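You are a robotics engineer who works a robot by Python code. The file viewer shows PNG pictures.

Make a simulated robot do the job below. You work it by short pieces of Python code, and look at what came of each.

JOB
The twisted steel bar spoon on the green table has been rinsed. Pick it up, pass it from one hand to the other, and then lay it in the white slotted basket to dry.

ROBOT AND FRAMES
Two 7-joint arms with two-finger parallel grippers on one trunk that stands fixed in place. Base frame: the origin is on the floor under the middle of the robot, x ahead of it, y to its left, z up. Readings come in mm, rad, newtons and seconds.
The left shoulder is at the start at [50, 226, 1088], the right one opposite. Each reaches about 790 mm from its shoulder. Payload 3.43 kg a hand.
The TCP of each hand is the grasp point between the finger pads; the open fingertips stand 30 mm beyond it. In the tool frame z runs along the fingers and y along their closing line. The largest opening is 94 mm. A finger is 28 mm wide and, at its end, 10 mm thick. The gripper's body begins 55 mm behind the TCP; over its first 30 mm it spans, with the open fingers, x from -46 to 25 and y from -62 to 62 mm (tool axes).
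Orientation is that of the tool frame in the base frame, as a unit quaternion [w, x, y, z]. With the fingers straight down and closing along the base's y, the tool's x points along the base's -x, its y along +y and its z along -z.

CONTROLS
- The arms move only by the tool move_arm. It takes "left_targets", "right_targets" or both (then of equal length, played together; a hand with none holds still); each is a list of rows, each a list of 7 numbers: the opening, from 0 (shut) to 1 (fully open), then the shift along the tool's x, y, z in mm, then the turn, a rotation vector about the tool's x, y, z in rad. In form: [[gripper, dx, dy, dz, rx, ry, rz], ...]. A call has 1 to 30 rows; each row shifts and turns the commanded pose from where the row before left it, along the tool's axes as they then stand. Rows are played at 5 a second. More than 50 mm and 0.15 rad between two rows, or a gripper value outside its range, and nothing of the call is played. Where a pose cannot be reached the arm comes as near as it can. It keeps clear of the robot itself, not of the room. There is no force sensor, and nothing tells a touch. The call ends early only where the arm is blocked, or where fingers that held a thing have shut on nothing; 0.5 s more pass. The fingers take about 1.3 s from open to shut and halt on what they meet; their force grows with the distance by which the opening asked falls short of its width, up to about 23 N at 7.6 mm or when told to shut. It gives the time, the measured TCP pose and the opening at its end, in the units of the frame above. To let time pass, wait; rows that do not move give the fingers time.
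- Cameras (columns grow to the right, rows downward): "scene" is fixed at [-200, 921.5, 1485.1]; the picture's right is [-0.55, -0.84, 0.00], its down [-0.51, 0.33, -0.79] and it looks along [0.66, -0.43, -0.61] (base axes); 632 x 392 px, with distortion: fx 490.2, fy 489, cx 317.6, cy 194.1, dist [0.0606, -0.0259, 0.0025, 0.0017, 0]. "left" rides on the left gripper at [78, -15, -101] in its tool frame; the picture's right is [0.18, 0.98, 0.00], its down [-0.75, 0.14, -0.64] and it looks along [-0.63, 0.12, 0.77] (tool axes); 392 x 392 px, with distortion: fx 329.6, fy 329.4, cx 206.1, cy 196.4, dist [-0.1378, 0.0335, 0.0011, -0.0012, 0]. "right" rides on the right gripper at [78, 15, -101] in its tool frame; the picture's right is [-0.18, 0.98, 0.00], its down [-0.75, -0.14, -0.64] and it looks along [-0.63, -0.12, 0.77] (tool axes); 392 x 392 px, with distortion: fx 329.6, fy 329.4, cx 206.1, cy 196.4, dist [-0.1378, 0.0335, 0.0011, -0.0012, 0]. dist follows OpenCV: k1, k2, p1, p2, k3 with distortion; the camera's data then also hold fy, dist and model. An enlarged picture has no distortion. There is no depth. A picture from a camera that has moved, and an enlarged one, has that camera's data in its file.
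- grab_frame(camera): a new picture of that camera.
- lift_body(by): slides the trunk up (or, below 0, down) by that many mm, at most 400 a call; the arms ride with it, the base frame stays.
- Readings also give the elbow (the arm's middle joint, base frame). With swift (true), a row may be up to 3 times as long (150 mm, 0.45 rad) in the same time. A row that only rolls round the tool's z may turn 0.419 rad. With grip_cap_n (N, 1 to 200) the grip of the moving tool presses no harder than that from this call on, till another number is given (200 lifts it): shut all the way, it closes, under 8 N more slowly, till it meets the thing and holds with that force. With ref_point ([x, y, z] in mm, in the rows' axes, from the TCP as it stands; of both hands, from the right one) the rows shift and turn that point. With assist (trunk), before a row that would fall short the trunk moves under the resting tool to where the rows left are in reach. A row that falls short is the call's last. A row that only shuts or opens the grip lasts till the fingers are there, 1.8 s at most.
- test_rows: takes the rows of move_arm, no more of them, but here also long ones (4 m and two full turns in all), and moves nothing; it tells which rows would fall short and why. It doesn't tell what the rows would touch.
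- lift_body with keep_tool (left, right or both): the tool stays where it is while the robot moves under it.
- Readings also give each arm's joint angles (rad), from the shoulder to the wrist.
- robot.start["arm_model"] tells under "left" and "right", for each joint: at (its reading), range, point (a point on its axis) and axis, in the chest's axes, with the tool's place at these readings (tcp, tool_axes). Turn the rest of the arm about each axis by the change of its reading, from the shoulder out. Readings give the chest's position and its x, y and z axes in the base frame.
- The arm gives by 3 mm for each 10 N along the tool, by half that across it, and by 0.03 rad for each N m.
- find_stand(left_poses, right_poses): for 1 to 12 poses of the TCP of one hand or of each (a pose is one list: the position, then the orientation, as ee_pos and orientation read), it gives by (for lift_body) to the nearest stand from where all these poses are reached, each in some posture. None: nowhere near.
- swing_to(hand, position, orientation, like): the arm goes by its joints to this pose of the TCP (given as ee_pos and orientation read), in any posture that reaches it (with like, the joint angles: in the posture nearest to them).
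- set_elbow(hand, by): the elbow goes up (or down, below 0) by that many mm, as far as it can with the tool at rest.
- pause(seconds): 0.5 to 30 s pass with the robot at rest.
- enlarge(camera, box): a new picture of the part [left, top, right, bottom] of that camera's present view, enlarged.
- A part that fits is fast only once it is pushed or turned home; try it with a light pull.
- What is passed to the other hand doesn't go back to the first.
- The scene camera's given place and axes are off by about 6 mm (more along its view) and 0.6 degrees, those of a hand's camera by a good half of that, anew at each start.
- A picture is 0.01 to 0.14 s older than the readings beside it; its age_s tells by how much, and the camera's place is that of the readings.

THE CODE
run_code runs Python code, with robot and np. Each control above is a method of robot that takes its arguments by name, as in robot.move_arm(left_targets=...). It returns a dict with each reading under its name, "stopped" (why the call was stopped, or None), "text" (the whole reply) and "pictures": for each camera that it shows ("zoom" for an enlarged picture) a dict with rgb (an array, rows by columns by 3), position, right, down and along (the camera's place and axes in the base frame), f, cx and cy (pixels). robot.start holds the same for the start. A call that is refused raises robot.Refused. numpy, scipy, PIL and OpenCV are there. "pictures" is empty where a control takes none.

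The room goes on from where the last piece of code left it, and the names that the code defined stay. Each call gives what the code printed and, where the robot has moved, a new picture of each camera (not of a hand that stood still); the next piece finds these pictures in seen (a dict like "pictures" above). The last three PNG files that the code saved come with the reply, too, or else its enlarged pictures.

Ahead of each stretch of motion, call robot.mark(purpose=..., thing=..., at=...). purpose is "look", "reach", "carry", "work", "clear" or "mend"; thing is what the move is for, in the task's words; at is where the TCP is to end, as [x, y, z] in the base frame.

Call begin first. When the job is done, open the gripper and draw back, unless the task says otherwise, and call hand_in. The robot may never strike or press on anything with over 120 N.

Request:
begin()

```text
The code runs in /workdir/runs/start0.
t: 0.0
left_ee_pos: [354.6, 423.8, 1019.1]
left_orientation: [0.0, 0.0, 1.0, -0.001]
left_width: 93.9
left_joint angles: [1.187, 1.429, -0.745, 1.888, 1.665, -2.011, 0.459]
left_elbow: [107.8, 526.3, 1081.9]
right_ee_pos: [408.9, 30.2, 1039.7]
right_orientation: [0.0, 0.0, 1.0, 0.001]
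right_width: 94.2
right_joint angles: [1.691, 0.113, -1.253, 1.51, -1.464, 1.908, -1.709]
right_elbow: [349.5, -241.4, 1130.6]
trunk travel left (down, up): [-116.0, 151.0]
chest position: [-0.3, -0.8, 1089.1]
chest axes: [[1.0, 0.0, 0.0], [0.0, 1.0, 0.0], [0.0, 0.0, 1.0]]
at 0 s; pictures: scene, right, left
```

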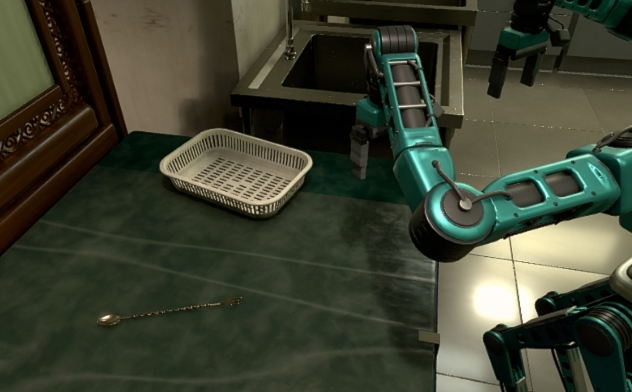

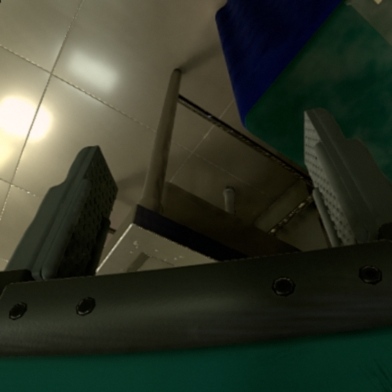

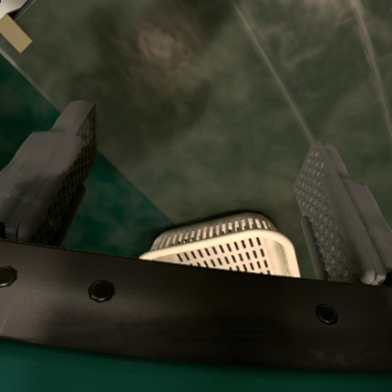

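```python
import json
s=robot.start
print(s.keys())
print(s['arm_model'])
for k,p in s['pictures'].items():
    print(k,{a:(b if a!='rgb' else b.shape) for a,b in p.items()})
z1=robot.enlarge(camera='scene',box=[85,255,255,360])
z2=robot.enlarge(camera='scene',box=[150,115,325,225])
print(z1['text'])
print({a:(b if a!='rgb' else b.shape) for a,b in z1['pictures']['zoom'].items()})
```

```text
dict_keys(['stopped', 'text', 't', 'left_ee_pos', 'left_orientation', 'left_width', 'left_joint angles', 'left_elbow', 'right_ee_pos', 'right_orientation', 'right_width', 'right_joint angles', 'right_elbow', 'trunk travel left (down, up)', 'chest position', 'chest axes', 'pictures', 'arm_model'])
{'left': {'at': [1.187, 1.42995, -0.74491, 1.88897, 1.66417, -2.0101, 0.45832], 'range': [[-1.15192, 2.96706], [-0.40143, 2.56563], [-2.56563, 2.56563], [0.03491, 2.51327], [-2.86234, 2.86234], [-2.00713, 2.00713], [-3.00197, 3.00197]], 'point': [[50.0, 161.2, 0.0], [50.0, 225.6, 0.0], [61.9, 315.9, -4.8], [107.5, 524.5, -7.4], [192.0, 505.1, 34.3], [354.3, 425.1, 119.3], [354.3, 425.1, 64.3]], 'axis': [[0.0, -1.0, 0.0], [0.3745, 0.0, 0.9272], [-0.1302, -0.9901, 0.0526], [0.4211, -0.1032, -0.9011], [-0.8119, 0.4001, -0.4252], [-0.4419, -0.897, -0.0002], [0.0, -0.0002, 1.0]], 'slides': [False, False, False, False, False, False, False], 'tcp': [354.3, 425.1, -70.7], 'tool_axes': [[-1.0, -0.0006, 0.0], [-0.0006, 1.0, 0.0002], [0.0, 0.0002, -1.0]]}, 'right': {'at': [1.69192, 0.1131, -1.25262, 1.50919, -1.46468, 1.9073, -1.70815], 'range': [[-1.15192, 2.96706], [-0.40143, 2.56563], [-2.56563, 2.56563], [0.03491, 2.51327], [-2.86234, 2.86234], [-2.00713, 2.00713], [-3.00197, 3.00197]], 'point': [[50.0, -161.2, 0.0], [50.0, -225.6, 0.0], [139.9, -235.9, 10.9], [351.0, -241.0, 43.0], [382.8, -156.5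, 76.0], [408.6, 30.4, 142.1], [408.6, 30.4, 87.1]], 'axis': [[0.0, -1.0, 0.0], [0.1209, 0.0, -0.9927], [0.9863, -0.1129, 0.1201], [-0.1499, -0.3108, 0.9386], [0.1292, 0.935, 0.3303], [-0.9906, 0.1369, 0.0001], [-0.0001, 0.0, -1.0]], 'slides': [False, False, False, False, False, False, False], 'tcp': [408.6, 30.4, -47.9], 'tool_axes': [[-1.0, -0.0001, 0.0001], [-0.0001, 1.0, 0.0], [-0.0001, 0.0, -1.0]]}}
scene {'position': array([-200. ,  921.5, 1485.1]), 'right': array([-0.5461, -0.8377,  0.    ]), 'down': array([-0.5097,  0.3323, -0.7936]), 'along': array([ 0.6648, -0.4334, -0.6085]), 'f': 490.2, 'cx': 317.6, 'cy': 194.1, 'fy': 489.0, 'dist': array([ 0.0606, -0.0259,  0.0025,  0.0017,  0.    ]), 'model': 'radial', 'age_s': 0.089, 'rgb': (392, 632, 3)}
right {'position': array([ 332.1,   44.7, 1140.6]), 'right': array([1.850e-01, 9.827e-01, 5.000e-04]), 'down': array([ 0.7536, -0.1422,  0.6417]), 'along': array([ 0.6307, -0.1183, -0.7669]), 'f': 329.6, 'cx': 206.1, 'cy': 196.4, 'fy': 329.4, 'dist': array([-0.1378,  0.0335,  0.0011, -0.0012,  0.    ]), 'model': 'radial', 'age_s': 0.084, 'rgb': (392, 392, 3)}
left {'position': array([ 277.1,  409.7, 1118.3]), 'right': array([-1.842e-01,  9.829e-01,  3.000e-04]), 'down': array([0.7538, 0.1411, 0.6419]), 'along': array([ 0.6308,  0.1184, -0.7669]), 'f': 329.6, 'cx': 206.1, 'cy': 196.4, 'fy': 329.4, 'dist': array([-0.1378,  0.0335,  0.0011, -0.0012,  0.    ]), 'model': 'radial', 'age_s': 0.074, 'rgb': (392, 392, 3)}
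3.72 times; it has an f, cx and cy of its own
{'position': array([-200. ,  921.5, 1485.1]), 'right': array([-0.5461, -0.8377,  0.    ]), 'down': array([-0.5097,  0.3323, -0.7936]), 'along': array([ 0.6648, -0.4334, -0.6085]), 'f': 1823.3, 'cx': 859.3, 'cy': -223.5, 'age_s': 0.089, 'rgb': (389, 632, 3)}
at 0 s; pictures: 002_zoom.png, 003_zoom.png
```

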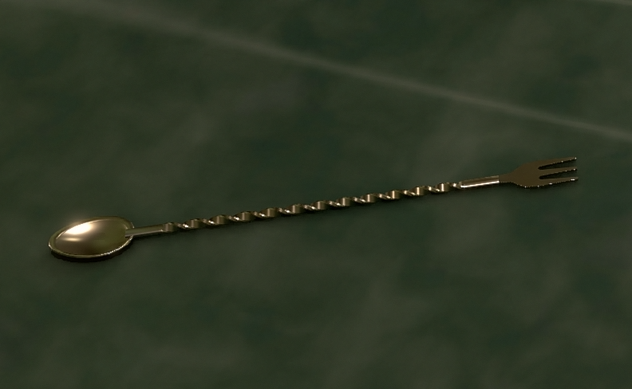

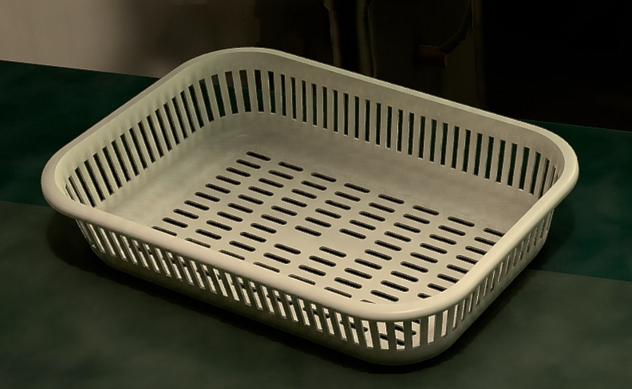

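```python
import cv2
from PIL import Image
from scipy.spatial.transform import Rotation as Rot
def ray(p,u,v):
    fx=p['f'];fy=p.get('fy',fx)
    if 'dist' in p and p['dist'] is not None:
        K=np.array([[fx,0,p['cx']],[0,fy,p['cy']],[0,0,1.]])
        x,y=cv2.undistortPoints(np.array([[[u,v]]],float),K,np.array(p['dist'],float))[0,0]
    else:
        x=(u-p['cx'])/fx;y=(v-p['cy'])/fy
    d=np.array(p['along'])+x*np.array(p['right'])+y*np.array(p['down'])
    return np.array(p['position'],float),d/np.linalg.norm(d)
def onz(p,u,v,z):
    o,d=ray(p,u,v);return o+d*(z-o[2])/d[2]
def tri(*obs):
    A=np.zeros((3,3));b=np.zeros(3);rs=[ray(*o) for o in obs]
    for o,d in rs:
        M=np.eye(3)-np.outer(d,d);A+=M;b+=M@o
    X=np.linalg.solve(A,b)
    return X,[np.linalg.norm(np.cross(X-o,d)) for o,d in rs]
def proj(p,X):
    X=np.atleast_2d(X)-p['position']
    c=np.stack([X@p['right'],X@p['down'],X@p['along']],1)
    K=np.array([[p['f'],0,p['cx']],[0,p.get('fy',p['f']),p['cy']],[0,0,1.]])
    d=np.array(p['dist'],float) if p.get('dist') is not None else np.zeros(5)
    return cv2.projectPoints(c,np.zeros(3),np.zeros(3),K,d)[0][:,0]
def zoom(cam,box):
    return robot.enlarge(camera=cam,box=box)['pictures']['zoom']
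Zsp=z1['pictures']['zoom'];Zbk=z2['pictures']['zoom']
S0=s['pictures']['scene'];L0=s['pictures']['left'];R0=s['pictures']['right']
Za=zoom('scene',[385,300,475,370])
Zb=zoom('left',[0,0,80,80])
Zc=zoom('left',[130,170,310,300])
```

```text
at 0 s; pictures: 004_zoom.png, 005_zoom.png, 006_zoom.png
```

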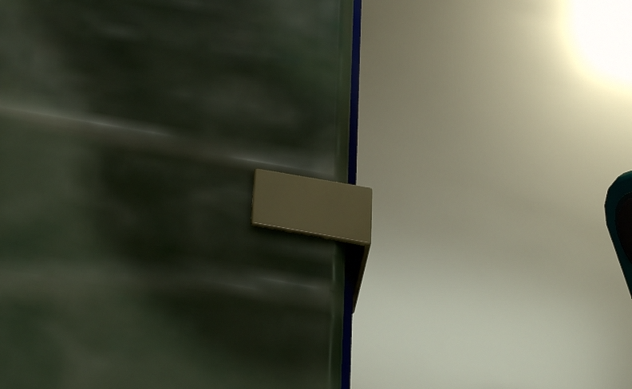

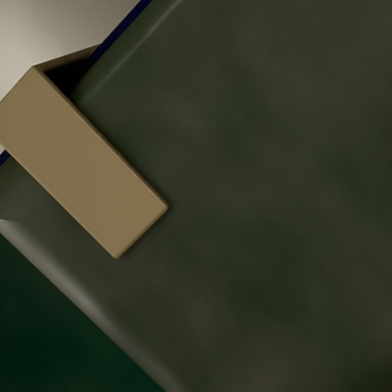

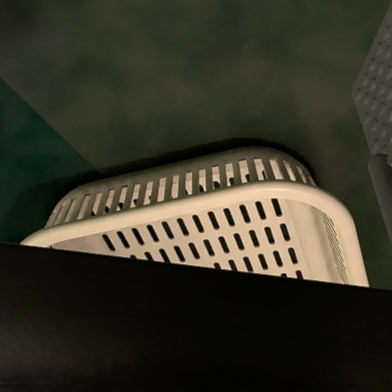

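```python
def ortho(p,z,x0,x1,y0,y1,res=1.0):
    xs=np.arange(x1,x0,-res);ys=np.arange(y1,y0,-res)
    X,Y=np.meshgrid(xs,ys,indexing='ij')
    P=np.stack([X.ravel(),Y.ravel(),np.full(X.size,z)],1)
    uv=proj(p,P).reshape(X.shape+(2,)).astype(np.float32)
    c=P-p['position'];r=np.hypot(c@p['right'],c@p['down'])/(c@p['along'])
    bad=((r>1.1)|(r<0)).reshape(X.shape);uv[bad]=-10
    return cv2.remap(p['rgb'],uv[...,0],uv[...,1],cv2.INTER_CUBIC)
def plane(p,a,b):
    o,d1=ray(p,*a);_,d2=ray(p,*b);n=np.cross(d1,d2);n/=np.linalg.norm(n);return n,n@o
def hit(p,a,pl):
    o,d=ray(p,*a);n,c=pl;return o+d*(c-n@o)/(n@d)
for sa,sb,la,lb in [((97,165),(410,204),(0,55),(178,227)),((37,221),(436,279),(234,0),(312,143)),((15,246),(420,328),(355,0),(392,110))]:
    pl=plane(S0,sa,sb);print(hit(L0,la,pl),hit(L0,lb,pl))
z=830
a=ortho(S0,z,0,900,100,1100,1.5);b=ortho(L0,z,0,900,100,1100,1.5)
im=np.hstack([a,b]);im=(255*(im/255.)**0.6).astype(np.uint8)
Image.fromarray(im).save('o.png')
```

```text
[417.81534864 196.48077527 747.12857865] [651.89264807 434.59378141 748.45702608]
[319.99495828 445.83432488 759.33751226] [462.75539905 583.46036233 754.68978673]
[293.31408191 569.86997437 746.78435572] [398.08567962 669.11303938 750.47634926]
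at 0 s; pictures: o.png
```

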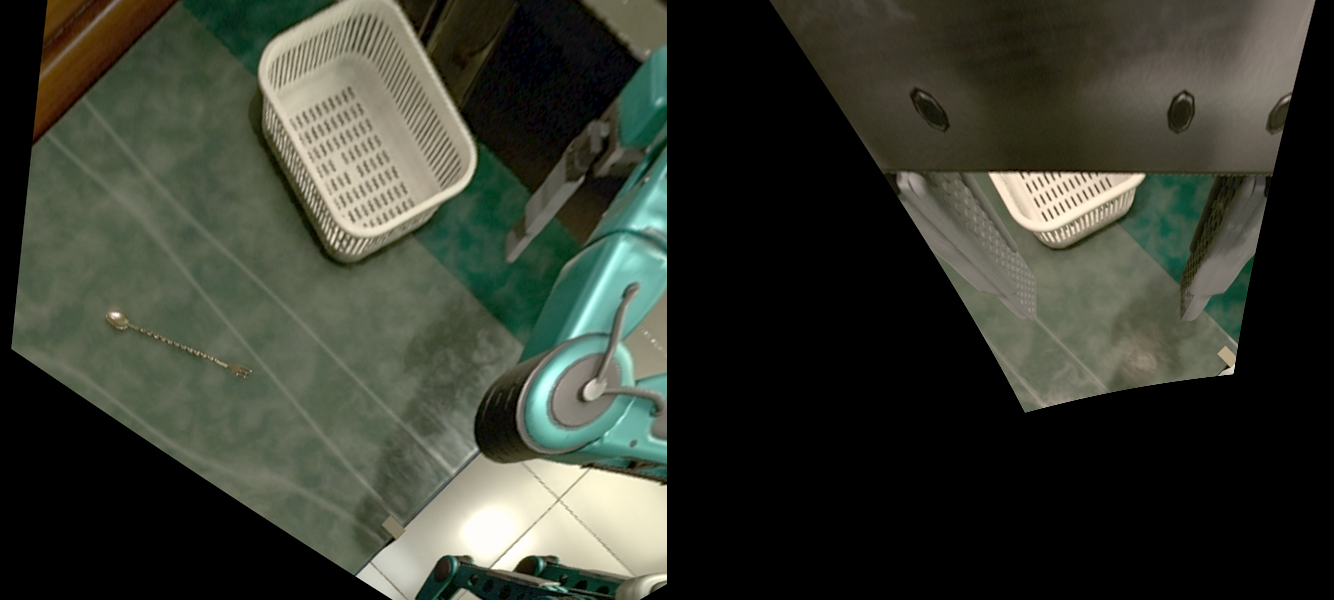

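```python
for n,uv in dict(bowltip=(49,243),neck=(134,232),tw0=(170,228),tw1=(458,185),fork0=(500,179),forktip=(577,169)).items():
    print(n,onz(Zsp,*uv,754).round(1))
for zz in (805,815,825):
    print(zz,[onz(Zbk,*uv,zz).round(0) for uv in [(44,185),(235,48),(575,160),(420,315)]])
print([onz(Zbk,*uv,753).round(0) for uv in [(258,157),(495,232),(400,362),(100,262),(240,113)]])
z=750
a=ortho(S0,z,0,1100,0,1100,1.5);b=ortho(L0,z,0,1100,0,1100,1.5)
im=np.hstack([a,b]);im=(255*(im/255.)**0.6).astype(np.uint8)
Image.fromarray(im).save('o.png')
Zd=zoom('scene',[200,0,632,268])
Image.fromarray((255*(Zd['rgb']/255.)**0.6).astype(np.uint8)).save('d.png')
```

```text
bowltip [500.1 943.  754. ]
neck [483.9 906.  754. ]
tw0 [476.6 890.2 754. ]
tw1 [423.7 759.2 754. ]
fork0 [415.6 739.6 754. ]
forktip [400.  703.7 754. ]
805 [array([844., 700., 805.]), array([948., 512., 805.]), array([669., 374., 805.]), array([574., 550., 805.])]
815 [array([829., 703., 815.]), array([931., 518., 815.]), array([656., 382., 815.]), array([562., 556., 815.])]
825 [array([813., 706., 825.]), array([914., 524., 825.]), array([643., 390., 825.]), array([551., 561., 825.])]
[array([871., 533., 753.]), array([688., 431., 753.]), array([597., 556., 753.]), array([809., 682., 753.]), array([938., 519., 753.])]
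at 0 s; pictures: o.png, d.png
```

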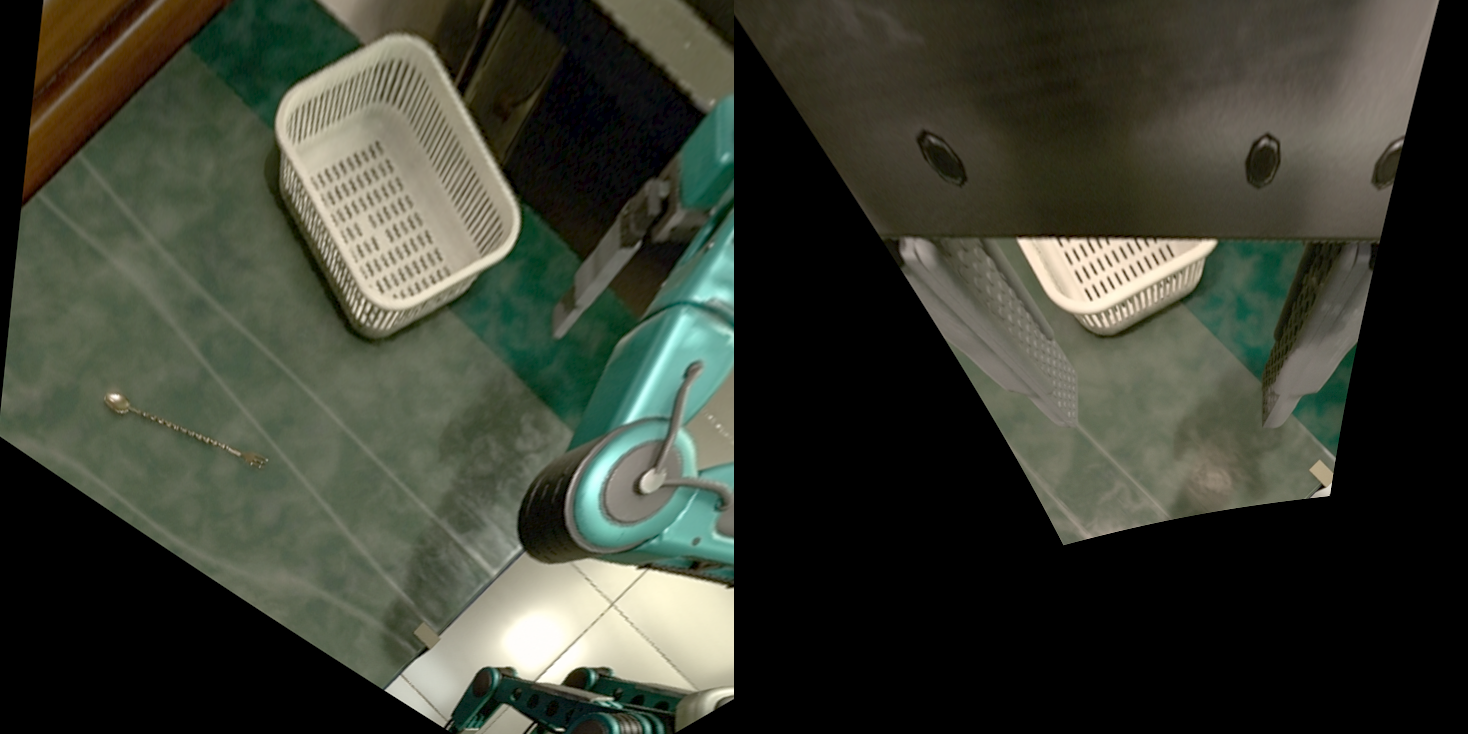

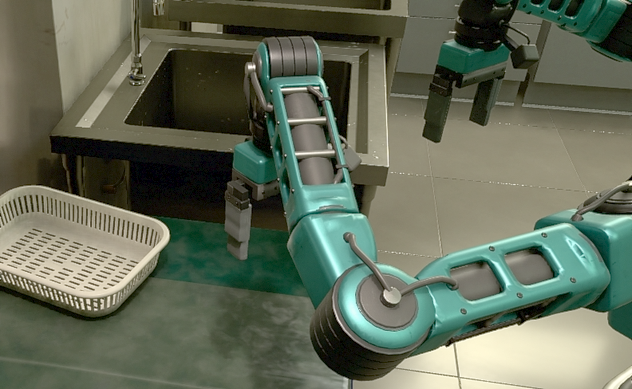

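```python
def Rq(q): return Rot.from_quat([q[1],q[2],q[3],q[0]]).as_matrix()
def qR(R):
    x,y,z,w=Rot.from_matrix(R).as_quat();return [float(w),float(x),float(y),float(z)]
Rdown=np.diag([-1.,1,-1])
def ori(head,lean,roll=0):
    # fingers lean toward heading; roll 0: camera behind, closing line across the heading
    return Rot.from_euler('z',head,degrees=True).as_matrix()@Rot.from_euler('y',-lean,degrees=True).as_matrix()@Rdown@Rot.from_euler('z',roll,degrees=True).as_matrix()
def pose(p,R): return [float(a) for a in p]+qR(R)
def fs(**k):
    try: return robot.find_stand(**k)['text']
    except robot.Refused as e: return 'REF '+str(e)
for lean in (30,60,80):
    print(lean,'R basket near end',fs(right_poses=[pose([650,470,800],ori(45,lean,180))]))
    print(lean,'R spoon',fs(right_poses=[pose([410,730,780],ori(67,lean,180))]))
print('L spoon',fs(left_poses=[pose([424,759,780],ori(67,28))]))
print('L rim',fs(left_poses=[pose([605,468,815],ori(28,13,90))]),fs(left_poses=[pose([605,468,815],ori(28,13,-90))]))
print('R near',fs(right_poses=[pose([540,250,782],ori(40,33,180))]))
Ze=zoom('scene',[60,130,170,198])
Zf=zoom('left',[90,150,200,260])
Zg=zoom('right',[200,0,392,192])
for n,zz in zip('efg',(Ze,Zf,Zg)): Image.fromarray((255*(zz['rgb']/255.)**0.55).astype(np.uint8)).save(n+'.png')
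```

```text
30 R basket near end by: None
30 R spoon by: None
60 R basket near end by: None
60 R spoon by: None
80 R basket near end by: None
80 R spoon by: None
L spoon by: -100.0
L rim by: -100.0 by: -100.0
R near by: None
at 0 s; pictures: scene, e.png, f.png, g.png
```

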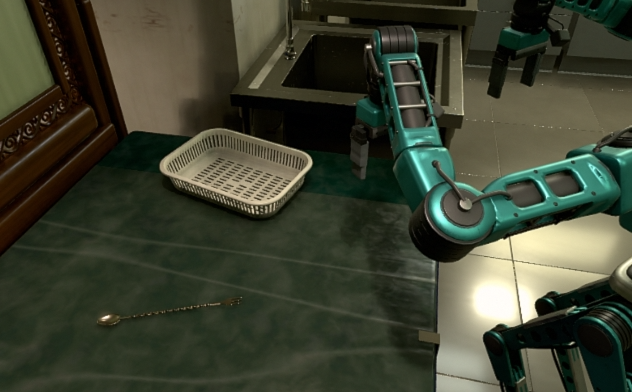

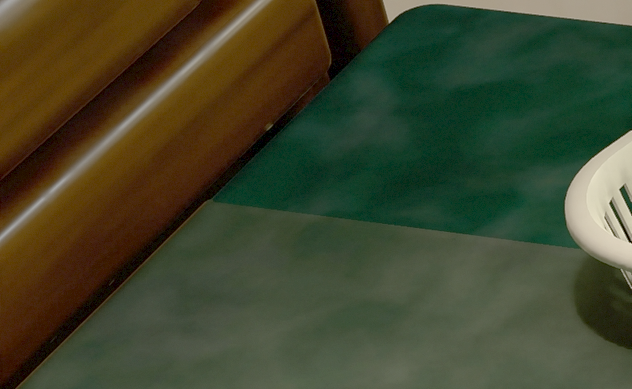

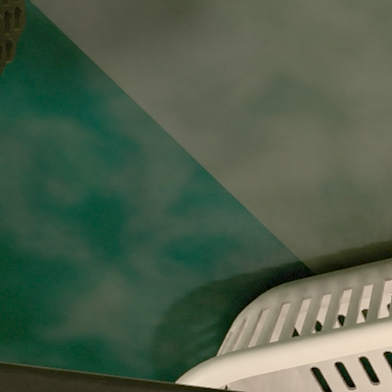

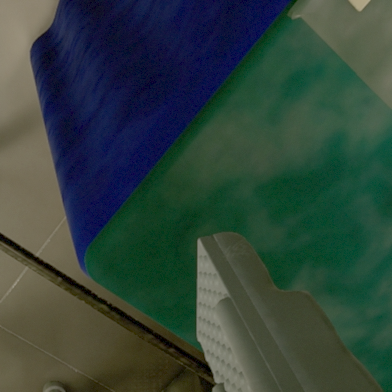

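```python
from scipy.optimize import least_squares
AM=s['arm_model']
def fk(hand,q,cz=1089.):
    m=AM[hand];R=np.eye(3);t=np.zeros(3);pts=[]
    for i in range(7):
        a=np.array(m['axis'][i]);a/=np.linalg.norm(a);p=np.array(m['point'][i])
        pts.append(R@p+t)
        Ri=Rot.from_rotvec(a*(q[i]-m['at'][i])).as_matrix()
        t=R@(p-Ri@p)+t;R=R@Ri
    off=np.array([0,0,cz])
    return R@np.array(m['tcp'])+t+off,R@np.array(m['tool_axes']).T,np.array(pts)+off
def ik(hand,p,R,q0,cz,w=0.3,marg=0.02):
    rg=np.array(AM[hand]['range']);lo=rg[:,0]+marg;hi=rg[:,1]-marg
    q0=np.clip(q0,lo+1e-3,hi-1e-3)
    def f(q):
        a,b,_=fk(hand,q,cz);return np.r_[a-p,300*Rot.from_matrix(R.T@b).as_rotvec(),w*(q-q0)]
    r=least_squares(f,q0,bounds=(lo,hi),max_nfev=60);return r.x,np.linalg.norm(r.fun[:6])
for lean in (30,40,50):
  for roll in (0,180):
    out=[]
    for r in (640,660,680,700,720,740):
        p=np.array([50+r*np.cos(np.radians(44)),-226+r*np.sin(np.radians(44)),783])
        out.append((r,fs(right_poses=[pose(p,ori(44,lean,roll))])[4:]))
    print(lean,roll,out)
for lean in (15,20,25,30,35,40,45):
    out=[]
    for d in (40,60,80,100,120,140):
        p=np.array([400,703.7,780])+d*np.array([.386,.922,0])
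        out.append((d,fs(left_poses=[pose(p,ori(67,lean))])[4:]))
    print('L',lean,out)
print('corner',onz(Zg,85,265,750),onz(Zg,293,0,750),onz(Zg,195,340,750), onz(S0,310,151,750),onz(S0,135,131,750),onz(S0,437,270,750),onz(S0,435,390,750))
print('clip',onz(Zb,168,207,753),onz(Zb,117,258,753),onz(Zb,35,67,753))
```

```text
30 0 [(640, '-100.0'), (660, '-100.0'), (680, 'None'), (700, 'None'), (720, 'None'), (740, 'None')]
30 180 [(640, '-100.0'), (660, '-100.0'), (680, 'None'), (700, 'None'), (720, 'None'), (740, 'None')]
40 0 [(640, '-100.0'), (660, '-100.0'), (680, '-100.0'), (700, 'None'), (720, 'None'), (740, 'None')]
40 180 [(640, '-100.0'), (660, '-100.0'), (680, '-100.0'), (700, 'None'), (720, 'None'), (740, 'None')]
50 0 [(640, '-100.0'), (660, '-100.0'), (680, '-100.0'), (700, '-100.0'), (720, 'None'), (740, 'None')]
50 180 [(640, '-100.0'), (660, '-100.0'), (680, '-100.0'), (700, '-100.0'), (720, 'None'), (740, 'None')]
L 15 [(40, 'None'), (60, 'None'), (80, 'None'), (100, 'None'), (120, 'None'), (140, 'None')]
L 20 [(40, '-100.0'), (60, 'None'), (80, 'None'), (100, 'None'), (120, 'None'), (140, 'None')]
L 25 [(40, '-100.0'), (60, 'None'), (80, 'None'), (100, 'None'), (120, 'None'), (140, 'None')]
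L 30 [(40, '-100.0'), (60, '-100.0'), (80, 'None'), (100, 'None'), (120, 'None'), (140, 'None')]
L 35 [(40, '-100.0'), (60, '-100.0'), (80, '-100.0'), (100, 'None'), (120, 'None'), (140, 'None')]
L 40 [(40, '-100.0'), (60, '-100.0'), (80, '-100.0'), (100, 'None'), (120, 'None'), (140, 'None')]
L 45 [(40, '-100.0'), (60, '-100.0'), (80, '-100.0'), (100, '-100.0'), (120, 'None'), (140, 'None')]
corner [540.50494741  57.932725   750.        ] [404.26623544 185.74941438 750.        ] [619.99133661 134.696552   750.        ] [780.3530276  307.66607123 750.        ] [1153.43106222  680.62620967  750.        ] [256.91482558 333.15877166 750.        ] [ 67.26746878 522.78339623 750.        ]
clip [395.16978344 239.63711245 753.        ] [410.19626579 224.67466731 753.        ] [369.10072153 213.91555469 753.        ]
at 0 s; pictures: scene
```

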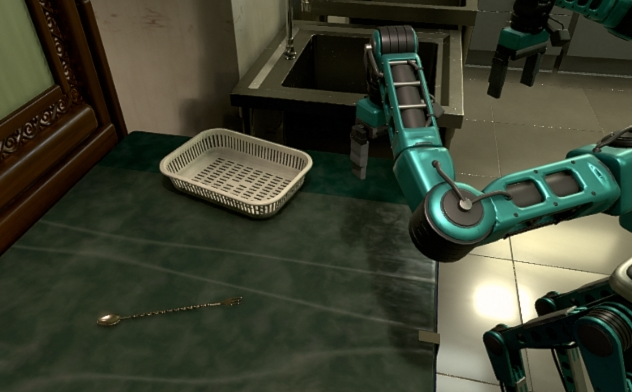

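```python
from scipy.spatial.transform import Slerp
cur={h:(np.array(s[h+'_ee_pos'],float),Rq(s[h+'_orientation'])) for h in ('left','right')}
def rows_from(start,poses,g):
    p0,R0=start;out=[]
    gs=np.broadcast_to(g,(len(poses),))
    for (p,R),gg in zip(poses,gs):
        out.append([float(gg)]+[float(a) for a in R0.T@(p-p0)]+[float(a) for a in Rot.from_matrix(R0.T@R).as_rotvec()]);p0,R0=p,R
    return out
def tr(**k):
    try: return robot.test_rows(**k)['text']
    except robot.Refused as e: return 'REF '+str(e)
for lean,d in ((25,60),(25,70),(30,70),(30,80),(30,90),(35,90),(35,100),(35,110)):
    p=np.array([400,703.7,783+110])+d*np.array([.386,.922,0]);R=ori(67,lean)
    w=p-190*R[:,2]-np.array([50,225.6,1089])
    print(lean,d,np.linalg.norm(w).round(),tr(left_targets=rows_from(cur['left'],[(p,R)],1)))
for lean,r in ((35,670),(35,680),(35,690),(35,700)):
    p=np.array([50+r*np.cos(np.radians(44)),-226+r*np.sin(np.radians(44)),785+110]);R=ori(44,lean)
    w=p-190*R[:,2]-np.array([50,-225.6,1089])
    print(lean,r,np.linalg.norm(w).round(),tr(right_targets=rows_from(cur['right'],[(p,R)],1)))
for h in ('left','right'):
    for e in (0.035,0.2,0.4,0.6,0.8):
        q=np.array(AM[h]['at']);q[3]=e;_,_,P=fk(h,q);print(h,e,np.linalg.norm(P[5]-P[1]).round(1),end='; ')
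```

```text
25 60 573.0 every row is in reach
25 70 583.0 every row is in reach
30 70 569.0 every row is in reach
30 80 579.0 every row is in reach
30 90 588.0 every row is in reach
35 90 575.0 every row is in reach
35 100 585.0 every row is in reach
35 110 595.0 every row is in reach
35 670 562.0 every row is in reach
35 680 572.0 every row is in reach
35 690 582.0 right hand would fall short: row 1 (row 1: joint 2 at its end (1 is at the shoulder); short by 15.0 mm and 0.052 rad; no clear posture reaches the last pose from here; it does with the tool turned by [0.175, -0.192, 0.0] rad about the base axes; with assist the robot looks for a place from which the rows are in reach)
35 700 592.0 right hand would fall short: row 1 (row 1: joint 2 at its end (1 is at the shoulder); short by 31.0 mm and 0.087 rad; no clear posture reaches the last pose from here; it does with the tool turned by [0.367, -0.384, 0.0] rad about the base axes; with assist the robot looks for a place from which the rows are in reach)
left 0.035 598.4; left 0.2 598.8; left 0.4 593.9; left 0.6 583.0; left 0.8 566.2; right 0.035 598.3; right 0.2 598.7; right 0.4 593.8; right 0.6 582.9; right 0.8 566.1;
at 0 s; pictures: scene
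```

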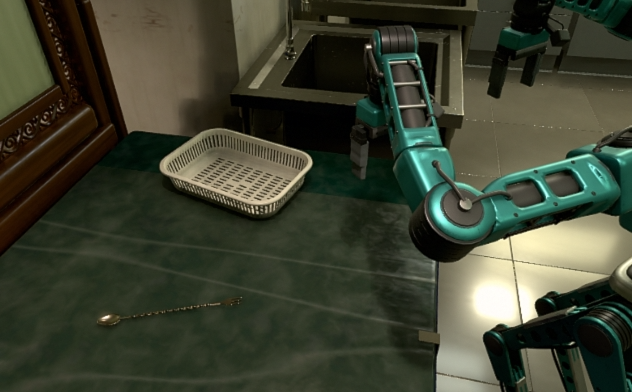

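```python
def up(p,k=2,g=0.7):
    return cv2.resize((255*(p['rgb']/255.)**g).astype(np.uint8),None,fx=k,fy=k,interpolation=cv2.INTER_CUBIC)
def draw(im,p,P,k=2,col=(255,0,0),closed=True):
    uv=(proj(p,P)+.5)*k-.5
    cv2.polylines(im,[np.round(uv*8).astype(np.int32)],closed,col,1,cv2.LINE_AA,3)
def rrect(cx,cy,yaw,L,W,r,z):
    pts=[]
    for i,(sx,sy) in enumerate([(1,1),(-1,1),(-1,-1),(1,-1)]):
        for a in np.linspace(0,np.pi/2,10)+i*np.pi/2:
            pts.append([sx*(L/2-r)+r*np.cos(a),sy*(W/2-r)+r*np.sin(a),0])
    return np.array(pts)@Rot.from_euler('z',yaw,degrees=True).as_matrix().T+[cx,cy,z]
def sdf(P,cx,cy,yaw,L,W,r):
    Q=np.abs(((P-[cx,cy,0])@Rot.from_euler('z',yaw,degrees=True).as_matrix())[:,:2])-[L/2-r,W/2-r]
    return np.linalg.norm(np.maximum(Q,0),axis=1)+np.minimum(Q.max(1),0)-r
pl=plane(Zbk,(478,272),(560,188))
print(hit(Zc,(70,231),pl),hit(Zc,(250,192),pl))
Image.fromarray(up(Zbk)).save('a.png');Image.fromarray(up(Zc,3)).save('b.png')
```

```text
[610.24891481 413.7842254  839.20576345] [555.05060652 511.39481109 841.27519583]
at 0 s; pictures: a.png, b.png
```

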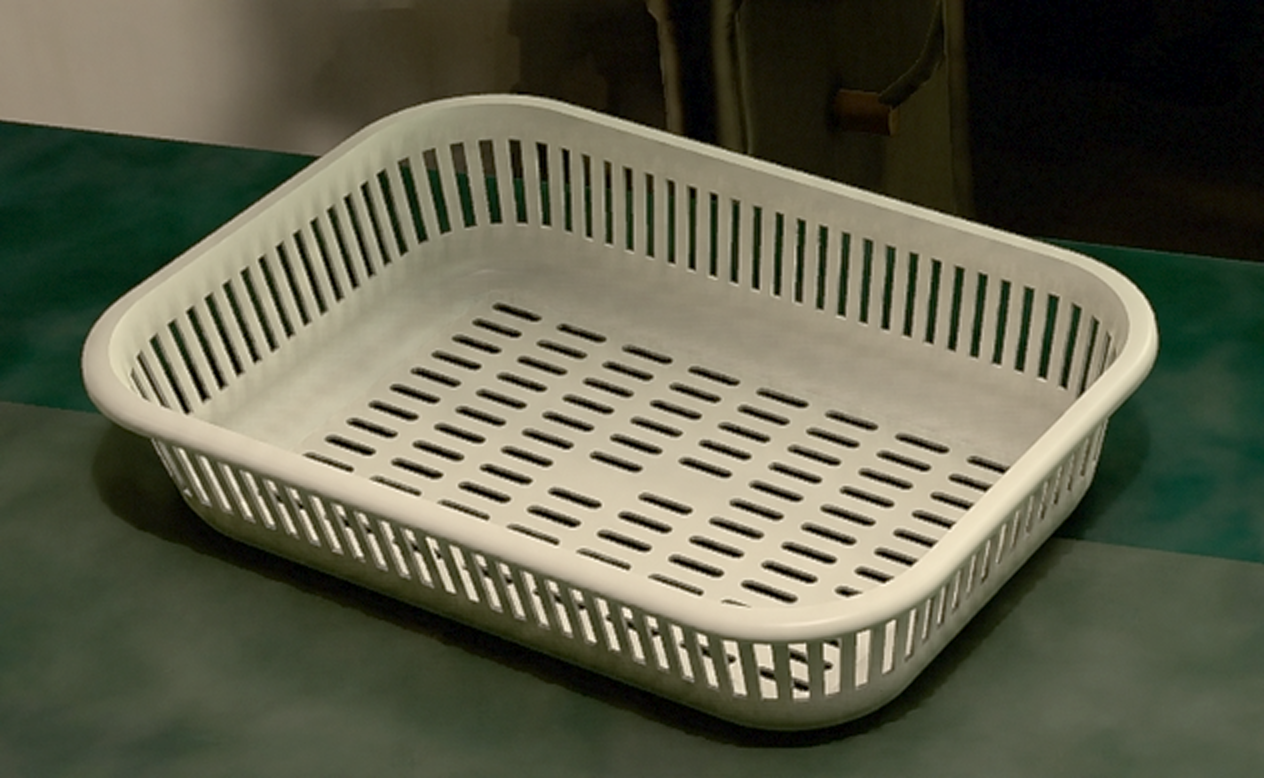

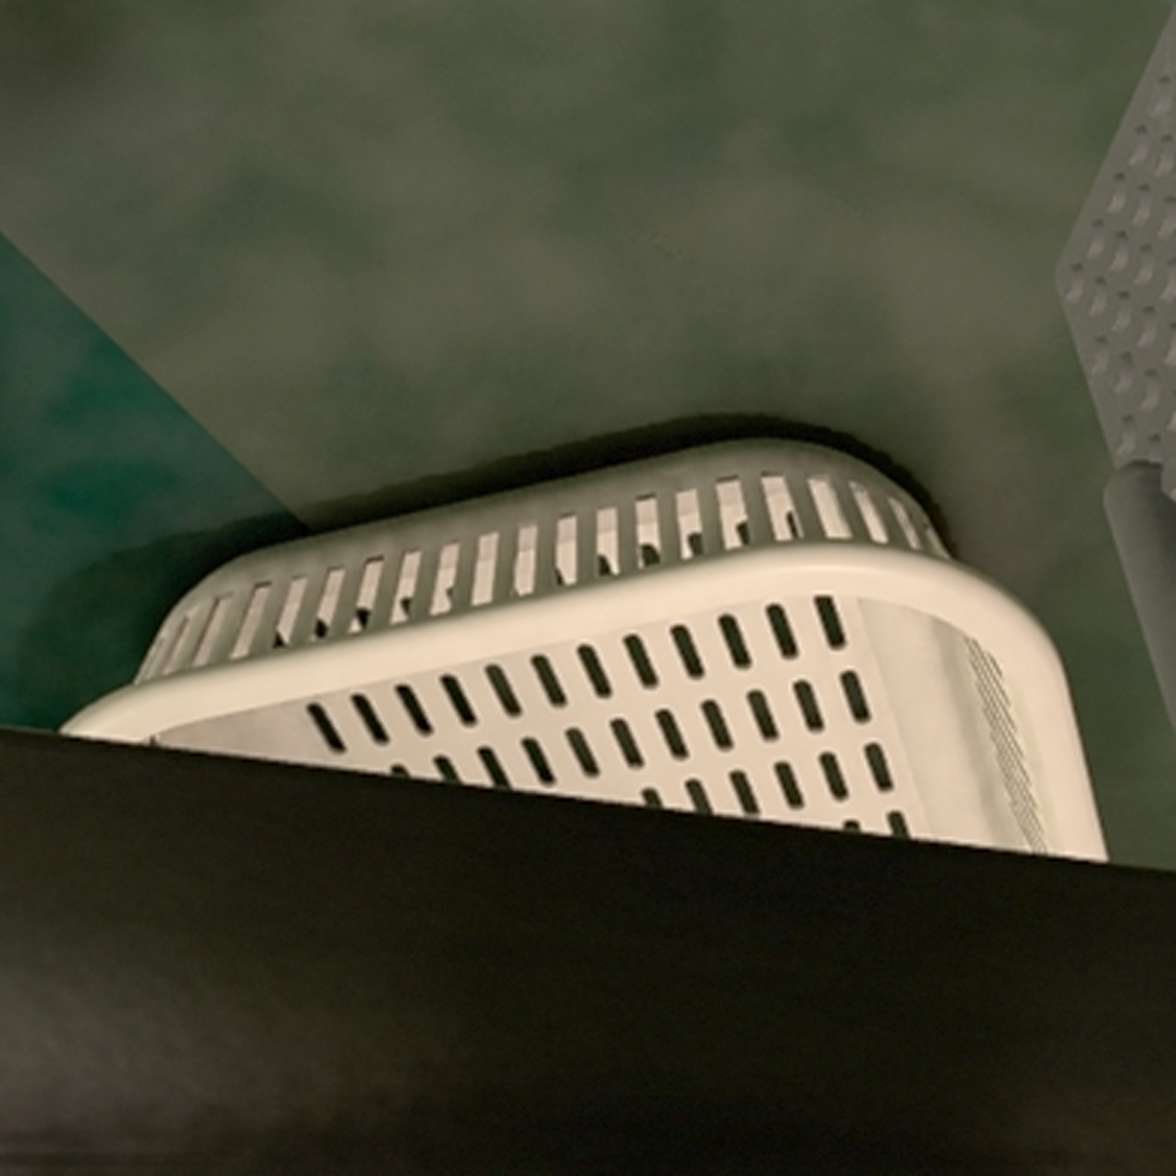

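```python
oa=[(83,370),(95,330),(130,293),(220,225),(315,160),(390,115),(450,99),(510,94),(570,105),(700,141),(850,184),(1000,228),(1080,255),(1130,282),(1157,330),(1150,375),(1110,415),(1020,500),(930,595),(870,628),(800,642),(730,634),(600,595),(400,526),(200,452),(120,425),(92,400)]
ob=[(62,730),(130,686),(300,645),(500,600),(700,555),(800,540),(900,548),(980,575),(1040,625),(1075,720),(1105,850)]
print('floor centre',onz(Zbk,637/2,483/2,756))
for h in (810,815,820,825,830,835,840):
    Pa=np.array([onz(Zbk,u/2,v/2,h) for u,v in oa]);Pb=np.array([onz(Zc,u/3,v/3,h) for u,v in ob])
    r=least_squares(lambda x:sdf(Pa,*x),[745,540,28,340,235,50])
    print(h,r.x.round(1),np.abs(r.fun).max().round(1),sdf(Pb,*r.x).round(0))
for uv in [(497,305),(1005,468),(305,455)]:
    print(onz(Zbk,uv[0]/2,uv[1]/2,756))
for uv in [(327,728),(831,622),(856,696),(878,766)]:
    print('L',onz(Zc,uv[0]/3,uv[1]/3,756))
lb=[(190,505),(240,540),(400,600),(600,675),(700,715),(780,731),(860,715),(900,690),(1000,590),(1080,500)]
for h in (755,760,765):
    Pa=np.array([onz(Zbk,u/2,v/2,h) for u,v in lb]);c=onz(Zbk,637/2,483/2,756)
    r=least_squares(lambda x:sdf(Pa,c[0],c[1],28.5,*x),[300,200,40]);print(h,r.x)
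```

```text
floor centre [742.93727884 544.00238196 756.        ]
810 [753.8 538.2  28.5 344.9 246.8  62.3] 2.1 [-8. -9. -9. -9. -9. -8. -6. -3.  0.  2.  2.]
815 [746.7 541.1  28.5 342.4 244.9  61.8] 2.1 [-5. -6. -8. -7. -7. -8. -7. -6. -5. -3. -3.]
820 [739.6 543.9  28.5 339.8 243.1  61.4] 2.1 [-2. -4. -6. -6. -6. -7. -9. -9. -9. -8. -8.]
825 [732.6 546.7  28.5 337.3 241.3  60.9] 2.1 [  2.  -1.  -4.  -4.  -4.  -6. -10. -12. -13. -13. -13.]
830 [725.5 549.6  28.5 334.7 239.5  60.5] 2.1 [  5.   2.  -3.  -3.  -2.  -4. -10. -14. -18. -18. -18.]
835 [718.4 552.4  28.5 332.2 237.6  60. ] 2.0 [  9.   4.  -1.  -1.  -1.  -3. -10. -15. -21. -24. -23.]
840 [711.4 555.2  28.5 329.6 235.8  59.5] 2.0 [ 12.   7.   0.   0.   1.  -1.  -9. -16. -24. -29. -29.]
[876.77850839 538.26026263 756.        ]
[679.19950722 429.57590642 756.        ]
[823.70302174 636.6471723  756.        ]
L [718.02174732 447.07631271 756.        ]
L [653.15967404 567.32530267 756.        ]
L [679.56319667 581.95613713 756.        ]
L [706.35281018 596.3151065  756.        ]
755 [288.35406965 186.12696544  38.71945522]
760 [295.61682384 195.77603767  45.69358451]
765 [302.51090509 204.66624144  48.28349574]
at 0 s; pictures: none, as the robot has not moved
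```

```python
from math import comb
last=s
def upd(r,show=True):
    global last
    last=r
    for h in ('left','right'):
        if h+'_ee_pos' in r: cur[h]=(np.array(r[h+'_ee_pos'],float),Rq(r[h+'_orientation']))
    if show: print(r['text'])
def bez(P,u):
    n=len(P)-1;return sum(comb(n,i)*(1-u)**(n-i)*u**i*np.array(P[i],float) for i in range(n+1))
def ease(n,a=0.25):
    t=np.linspace(0,1,2001);v=np.minimum(1,np.minimum(t,1-t)/a);v=np.sin(v*np.pi/2);c=np.cumsum(v);c/=c[-1]
    return np.interp(np.arange(1,n+1)/n,t,c)
def path(start,end,via=(),n=None,vmax=40,wmax=0.13,rot=(0,1)):
    P=[start[0],*via,end[0]];us=np.linspace(0,1,200);X=np.array([bez(P,u) for u in us])
    L=np.r_[0,np.cumsum(np.linalg.norm(np.diff(X,axis=0),axis=1)+1e-9)]
    rv=Rot.from_matrix(start[1].T@end[1]).as_rotvec()
    if n is None: n=int(np.ceil(max(3,1.25*L[-1]/vmax,1.25*np.linalg.norm(rv)/wmax/(rot[1]-rot[0]))))
    return [(bez(P,np.interp(e*L[-1],L,us)),start[1]@Rot.from_rotvec(rv*np.clip((e-rot[0])/(rot[1]-rot[0]),0,1)).as_matrix()) for e in ease(n)]
def hv(a): return np.array([np.cos(np.radians(a)),np.sin(np.radians(a)),0])
UP=np.array([0,0,1.])
B0=np.array([745,544,0.]);B1=np.array([560,285,0.])
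Rrim=ori(28.5,15,90);print(Rrim.round(2))
rim0=np.array([602.4,466.7,814])-10*Rrim[:,2];rim1=rim0+B1-B0
Rsp=ori(67.3,30);sp=np.array([400,703.7,784])+84*hv(67.3)
HH=75
hR=(np.array([460,185,930.]),ori(HH,31,180));hL=(hR[0]+110*hv(HH),ori(HH-180,30))
place=(B1-58*hv(47)+788*UP,ori(47,31,180))
dz=90*UP
Ls=[(rim0-70*Rrim[:,2],Rrim),(rim0,Rrim),(rim1,Rrim),(rim1-60*Rrim[:,2],Rrim),(np.array([400,480,900.]),ori(0,15)),(sp-90*Rsp[:,2],Rsp),(sp,Rsp),(sp+80*UP-20*hv(60),Rsp),(np.array([440,540,930.]),ori(-19,30)),hL]
Rs=[(np.array([400,20,960.]),ori(HH,25,180)),hR,(place[0]+60*UP,place[1]),place]
print(tr(left_targets=rows_from(cur['left'],[(p+dz,R) for p,R in Ls],1)))
print(tr(right_targets=rows_from(cur['right'],[(p+dz,R) for p,R in Rs],1)))
Zh=zoom('scene',[465,10,595,105])
Image.fromarray(up(Zh,2,0.5)).save('a.png')
Image.fromarray(np.hstack([up(L0,2,0.5),up(R0,2,0.5)])).save('b.png')
```

```text
[[-0.48  0.85  0.23]
 [ 0.88  0.46  0.12]
 [-0.    0.26 -0.97]]
every row is in reach
every row is in reach
at 0 s; pictures: scene, a.png, b.png
```

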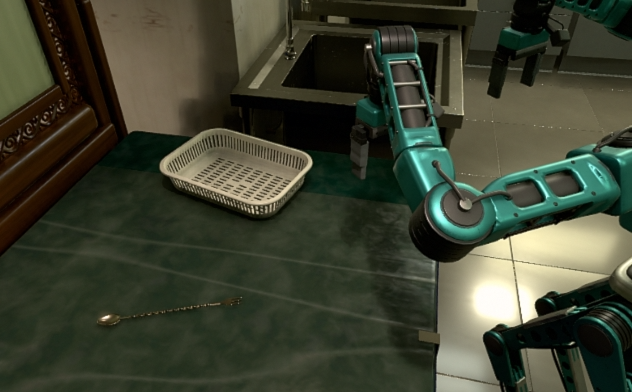

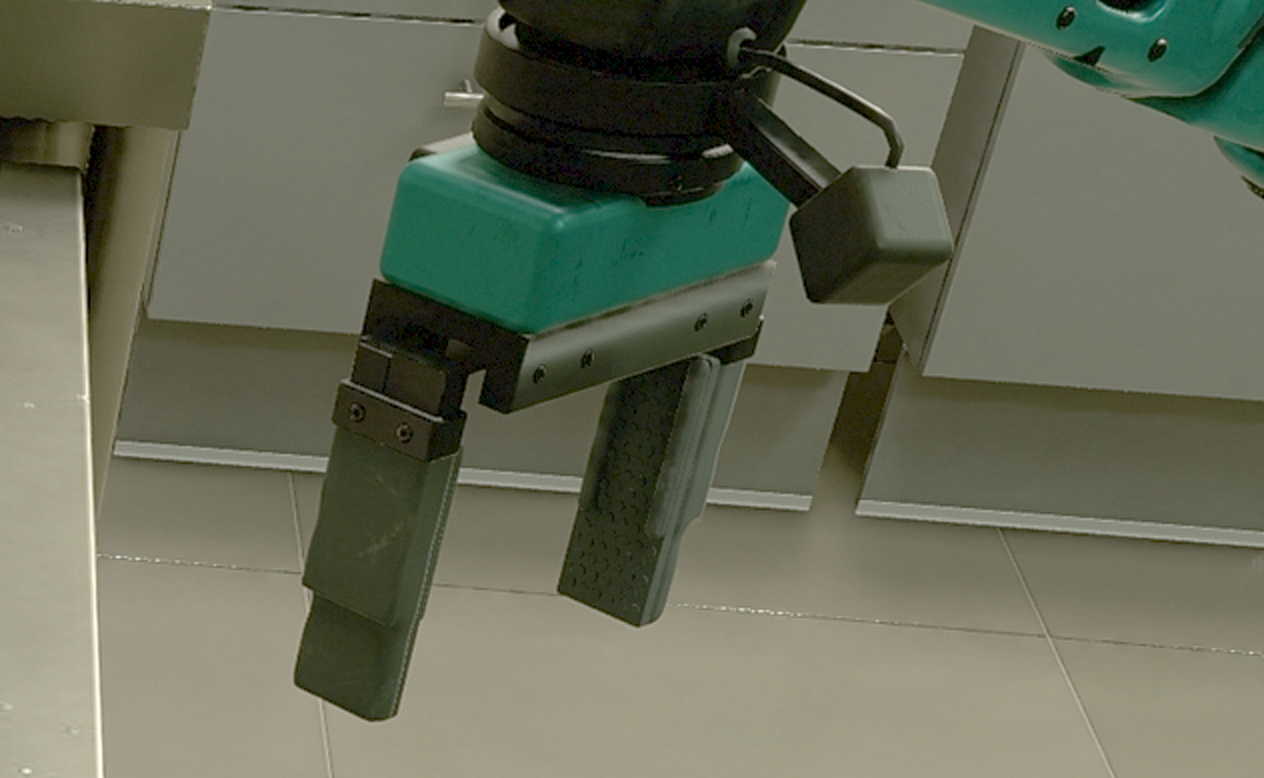

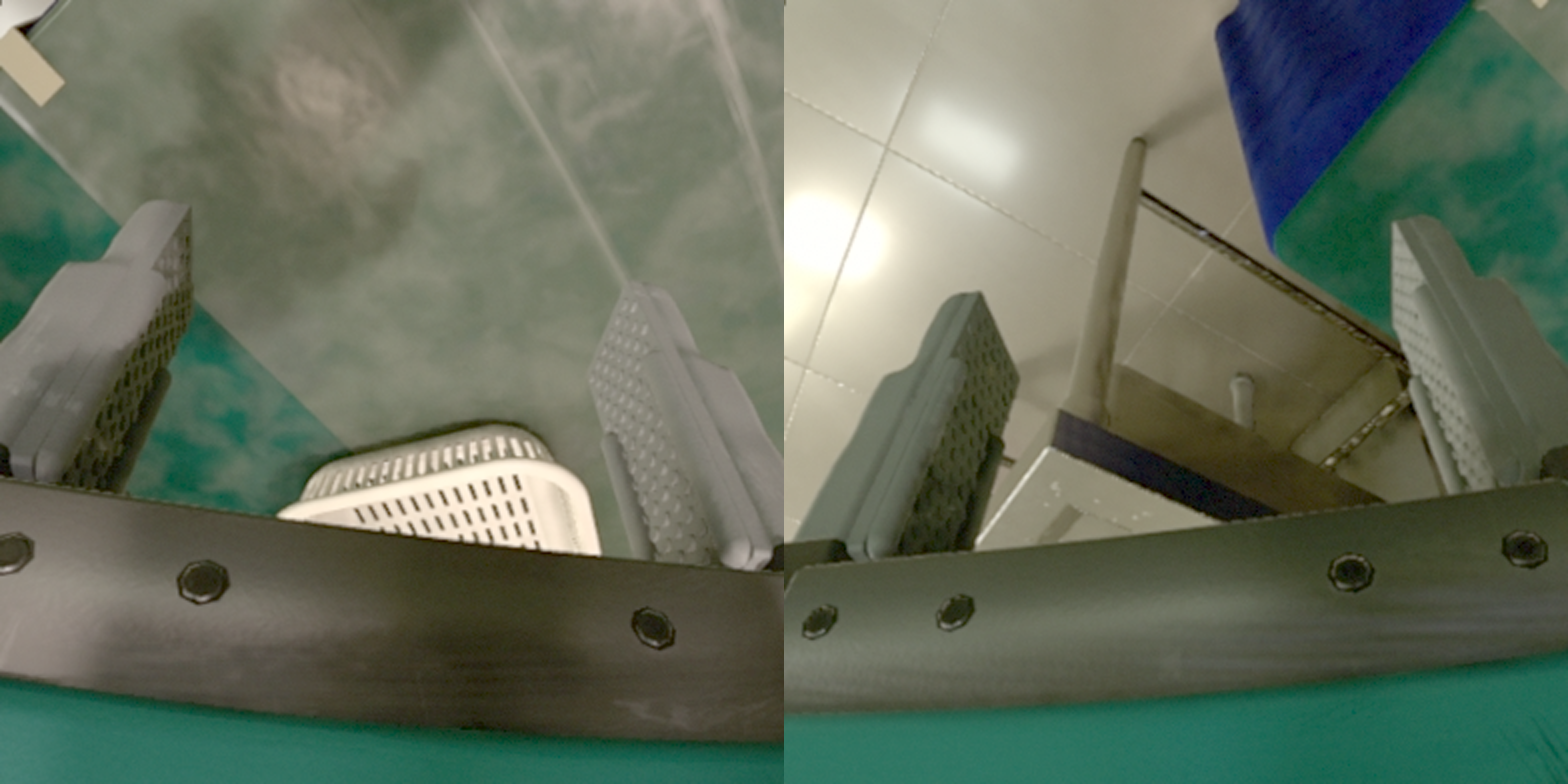

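```python
def go(left=None,right=None,gl=None,gr=None,test=True,**k):
    a={}
    if left is not None: a['left_targets']=rows_from(cur['left'],left,gl)
    if right is not None: a['right_targets']=rows_from(cur['right'],right,gr)
    if test:
        t=tr(**a)
        if not t.startswith('every row'): raise RuntimeError(t)
    r=robot.move_arm(**a,**k);upd(r);return r
robot.mark(purpose='reach',thing='white slotted basket',at=rim0.round().tolist())
upd(robot.lift_body(by=-90))
pre=(rim0-65*Rrim[:,2],Rrim)
P=path(cur['left'],pre,via=[pre[0]-45*Rrim[:,2]-20*hv(15)])
r=go(left=P,gl=np.linspace(0.95,0.55,len(P)))
print(pre[0])
```

```text
t: 1.6
left_ee_pos: [354.2, 423.7, 928.9]
left_orientation: [0.0, 0.0, 1.0, -0.001]
left_width: 93.9
left_joint angles: [1.171, 1.429, -0.73, 1.89, 1.662, -2.009, 0.457]
left_elbow: [107.6, 521.0, 993.8]
right_ee_pos: [408.4, 30.1, 952.1]
right_orientation: [0.0, 0.0, 1.0, 0.001]
right_width: 94.2
right_joint angles: [1.689, 0.113, -1.251, 1.511, -1.468, 1.908, -1.707]
right_elbow: [349.4, -238.3, 1040.0]
trunk travel left (down, up): [-26.0, 241.0]
chest position: [-0.2, 0.2, 1000.6]
chest axes: [[1.0, 0.0, 0.0], [0.0, 1.0, 0.0], [0.0, 0.0, 1.0]]
t: 4.3
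left_ee_pos: [585.5, 460.0, 884.5]
left_orientation: [0.067, 0.509, 0.851, 0.113]
left_width: 51.8
left_joint angles: [1.47, 0.874, -1.1, 1.042, 1.155, -1.651, -0.993]
left_elbow: [259.0, 445.6, 986.0]
right_ee_pos: [407.3, 30.5, 950.8]
right_orientation: [0.0, 0.0, 1.0, 0.001]
right_width: 94.2
right_joint angles: [1.691, 0.112, -1.25, 1.51, -1.466, 1.909, -1.707]
right_elbow: [352.3, -240.7, 1041.3]
left joints allow a turn about the tool's z of: [1.92, -4.712]
trunk travel left (down, up): [-26.0, 241.0]
chest position: [-0.7, 0.2, 998.0]
chest axes: [[1.0, 0.0, 0.0], [0.0, 1.0, 0.0], [0.0, 0.0, 1.0]]
[585.34090456 457.4376669  886.44443697]
at 4 s; pictures: scene, right, left
```

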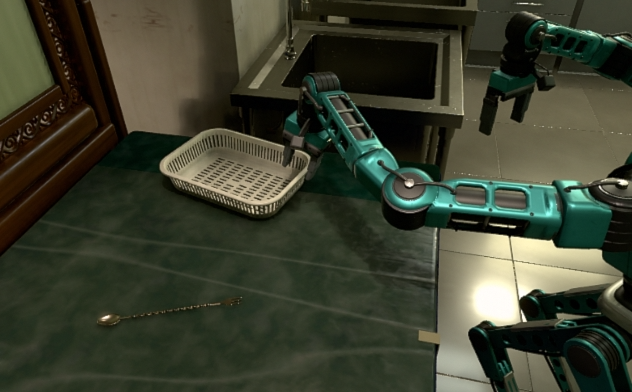

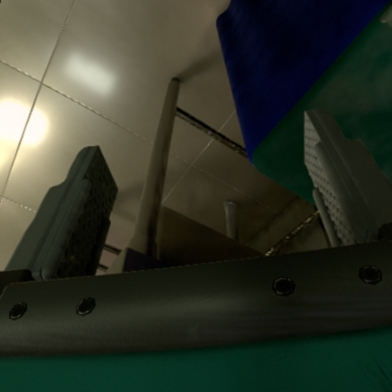

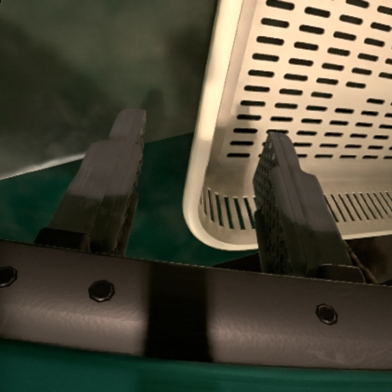

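```python
L1=seen['left'];R1=seen['right'];S1=seen['scene']
im=up(L1,3,0.9)
draw(im,L1,rrect(745,544,28.5,341,244,62,815),3)
draw(im,L1,np.array([rim0+10*Rrim[:,2]-14*Rrim[:,0],rim0+10*Rrim[:,2]+14*Rrim[:,0]]),3,(0,0,255))
p,R=cur['left'];w=last['left_width']/2
for sg in (1,-1): draw(im,L1,p+np.array([[14,sg*w,0],[14,sg*w,30],[-14,sg*w,30],[-14,sg*w,0]])@R.T,3,(255,255,0))
Image.fromarray(im).save('a.png')
pl=plane(L0,(0,55),(178,227));print(hit(L1,(146,144),pl),hit(L1,(193,132),pl))
```

```text
[626.27277568 387.92352639 726.80024897] [638.82287911 430.24157047 757.71746308]
at 4 s; pictures: a.png
```

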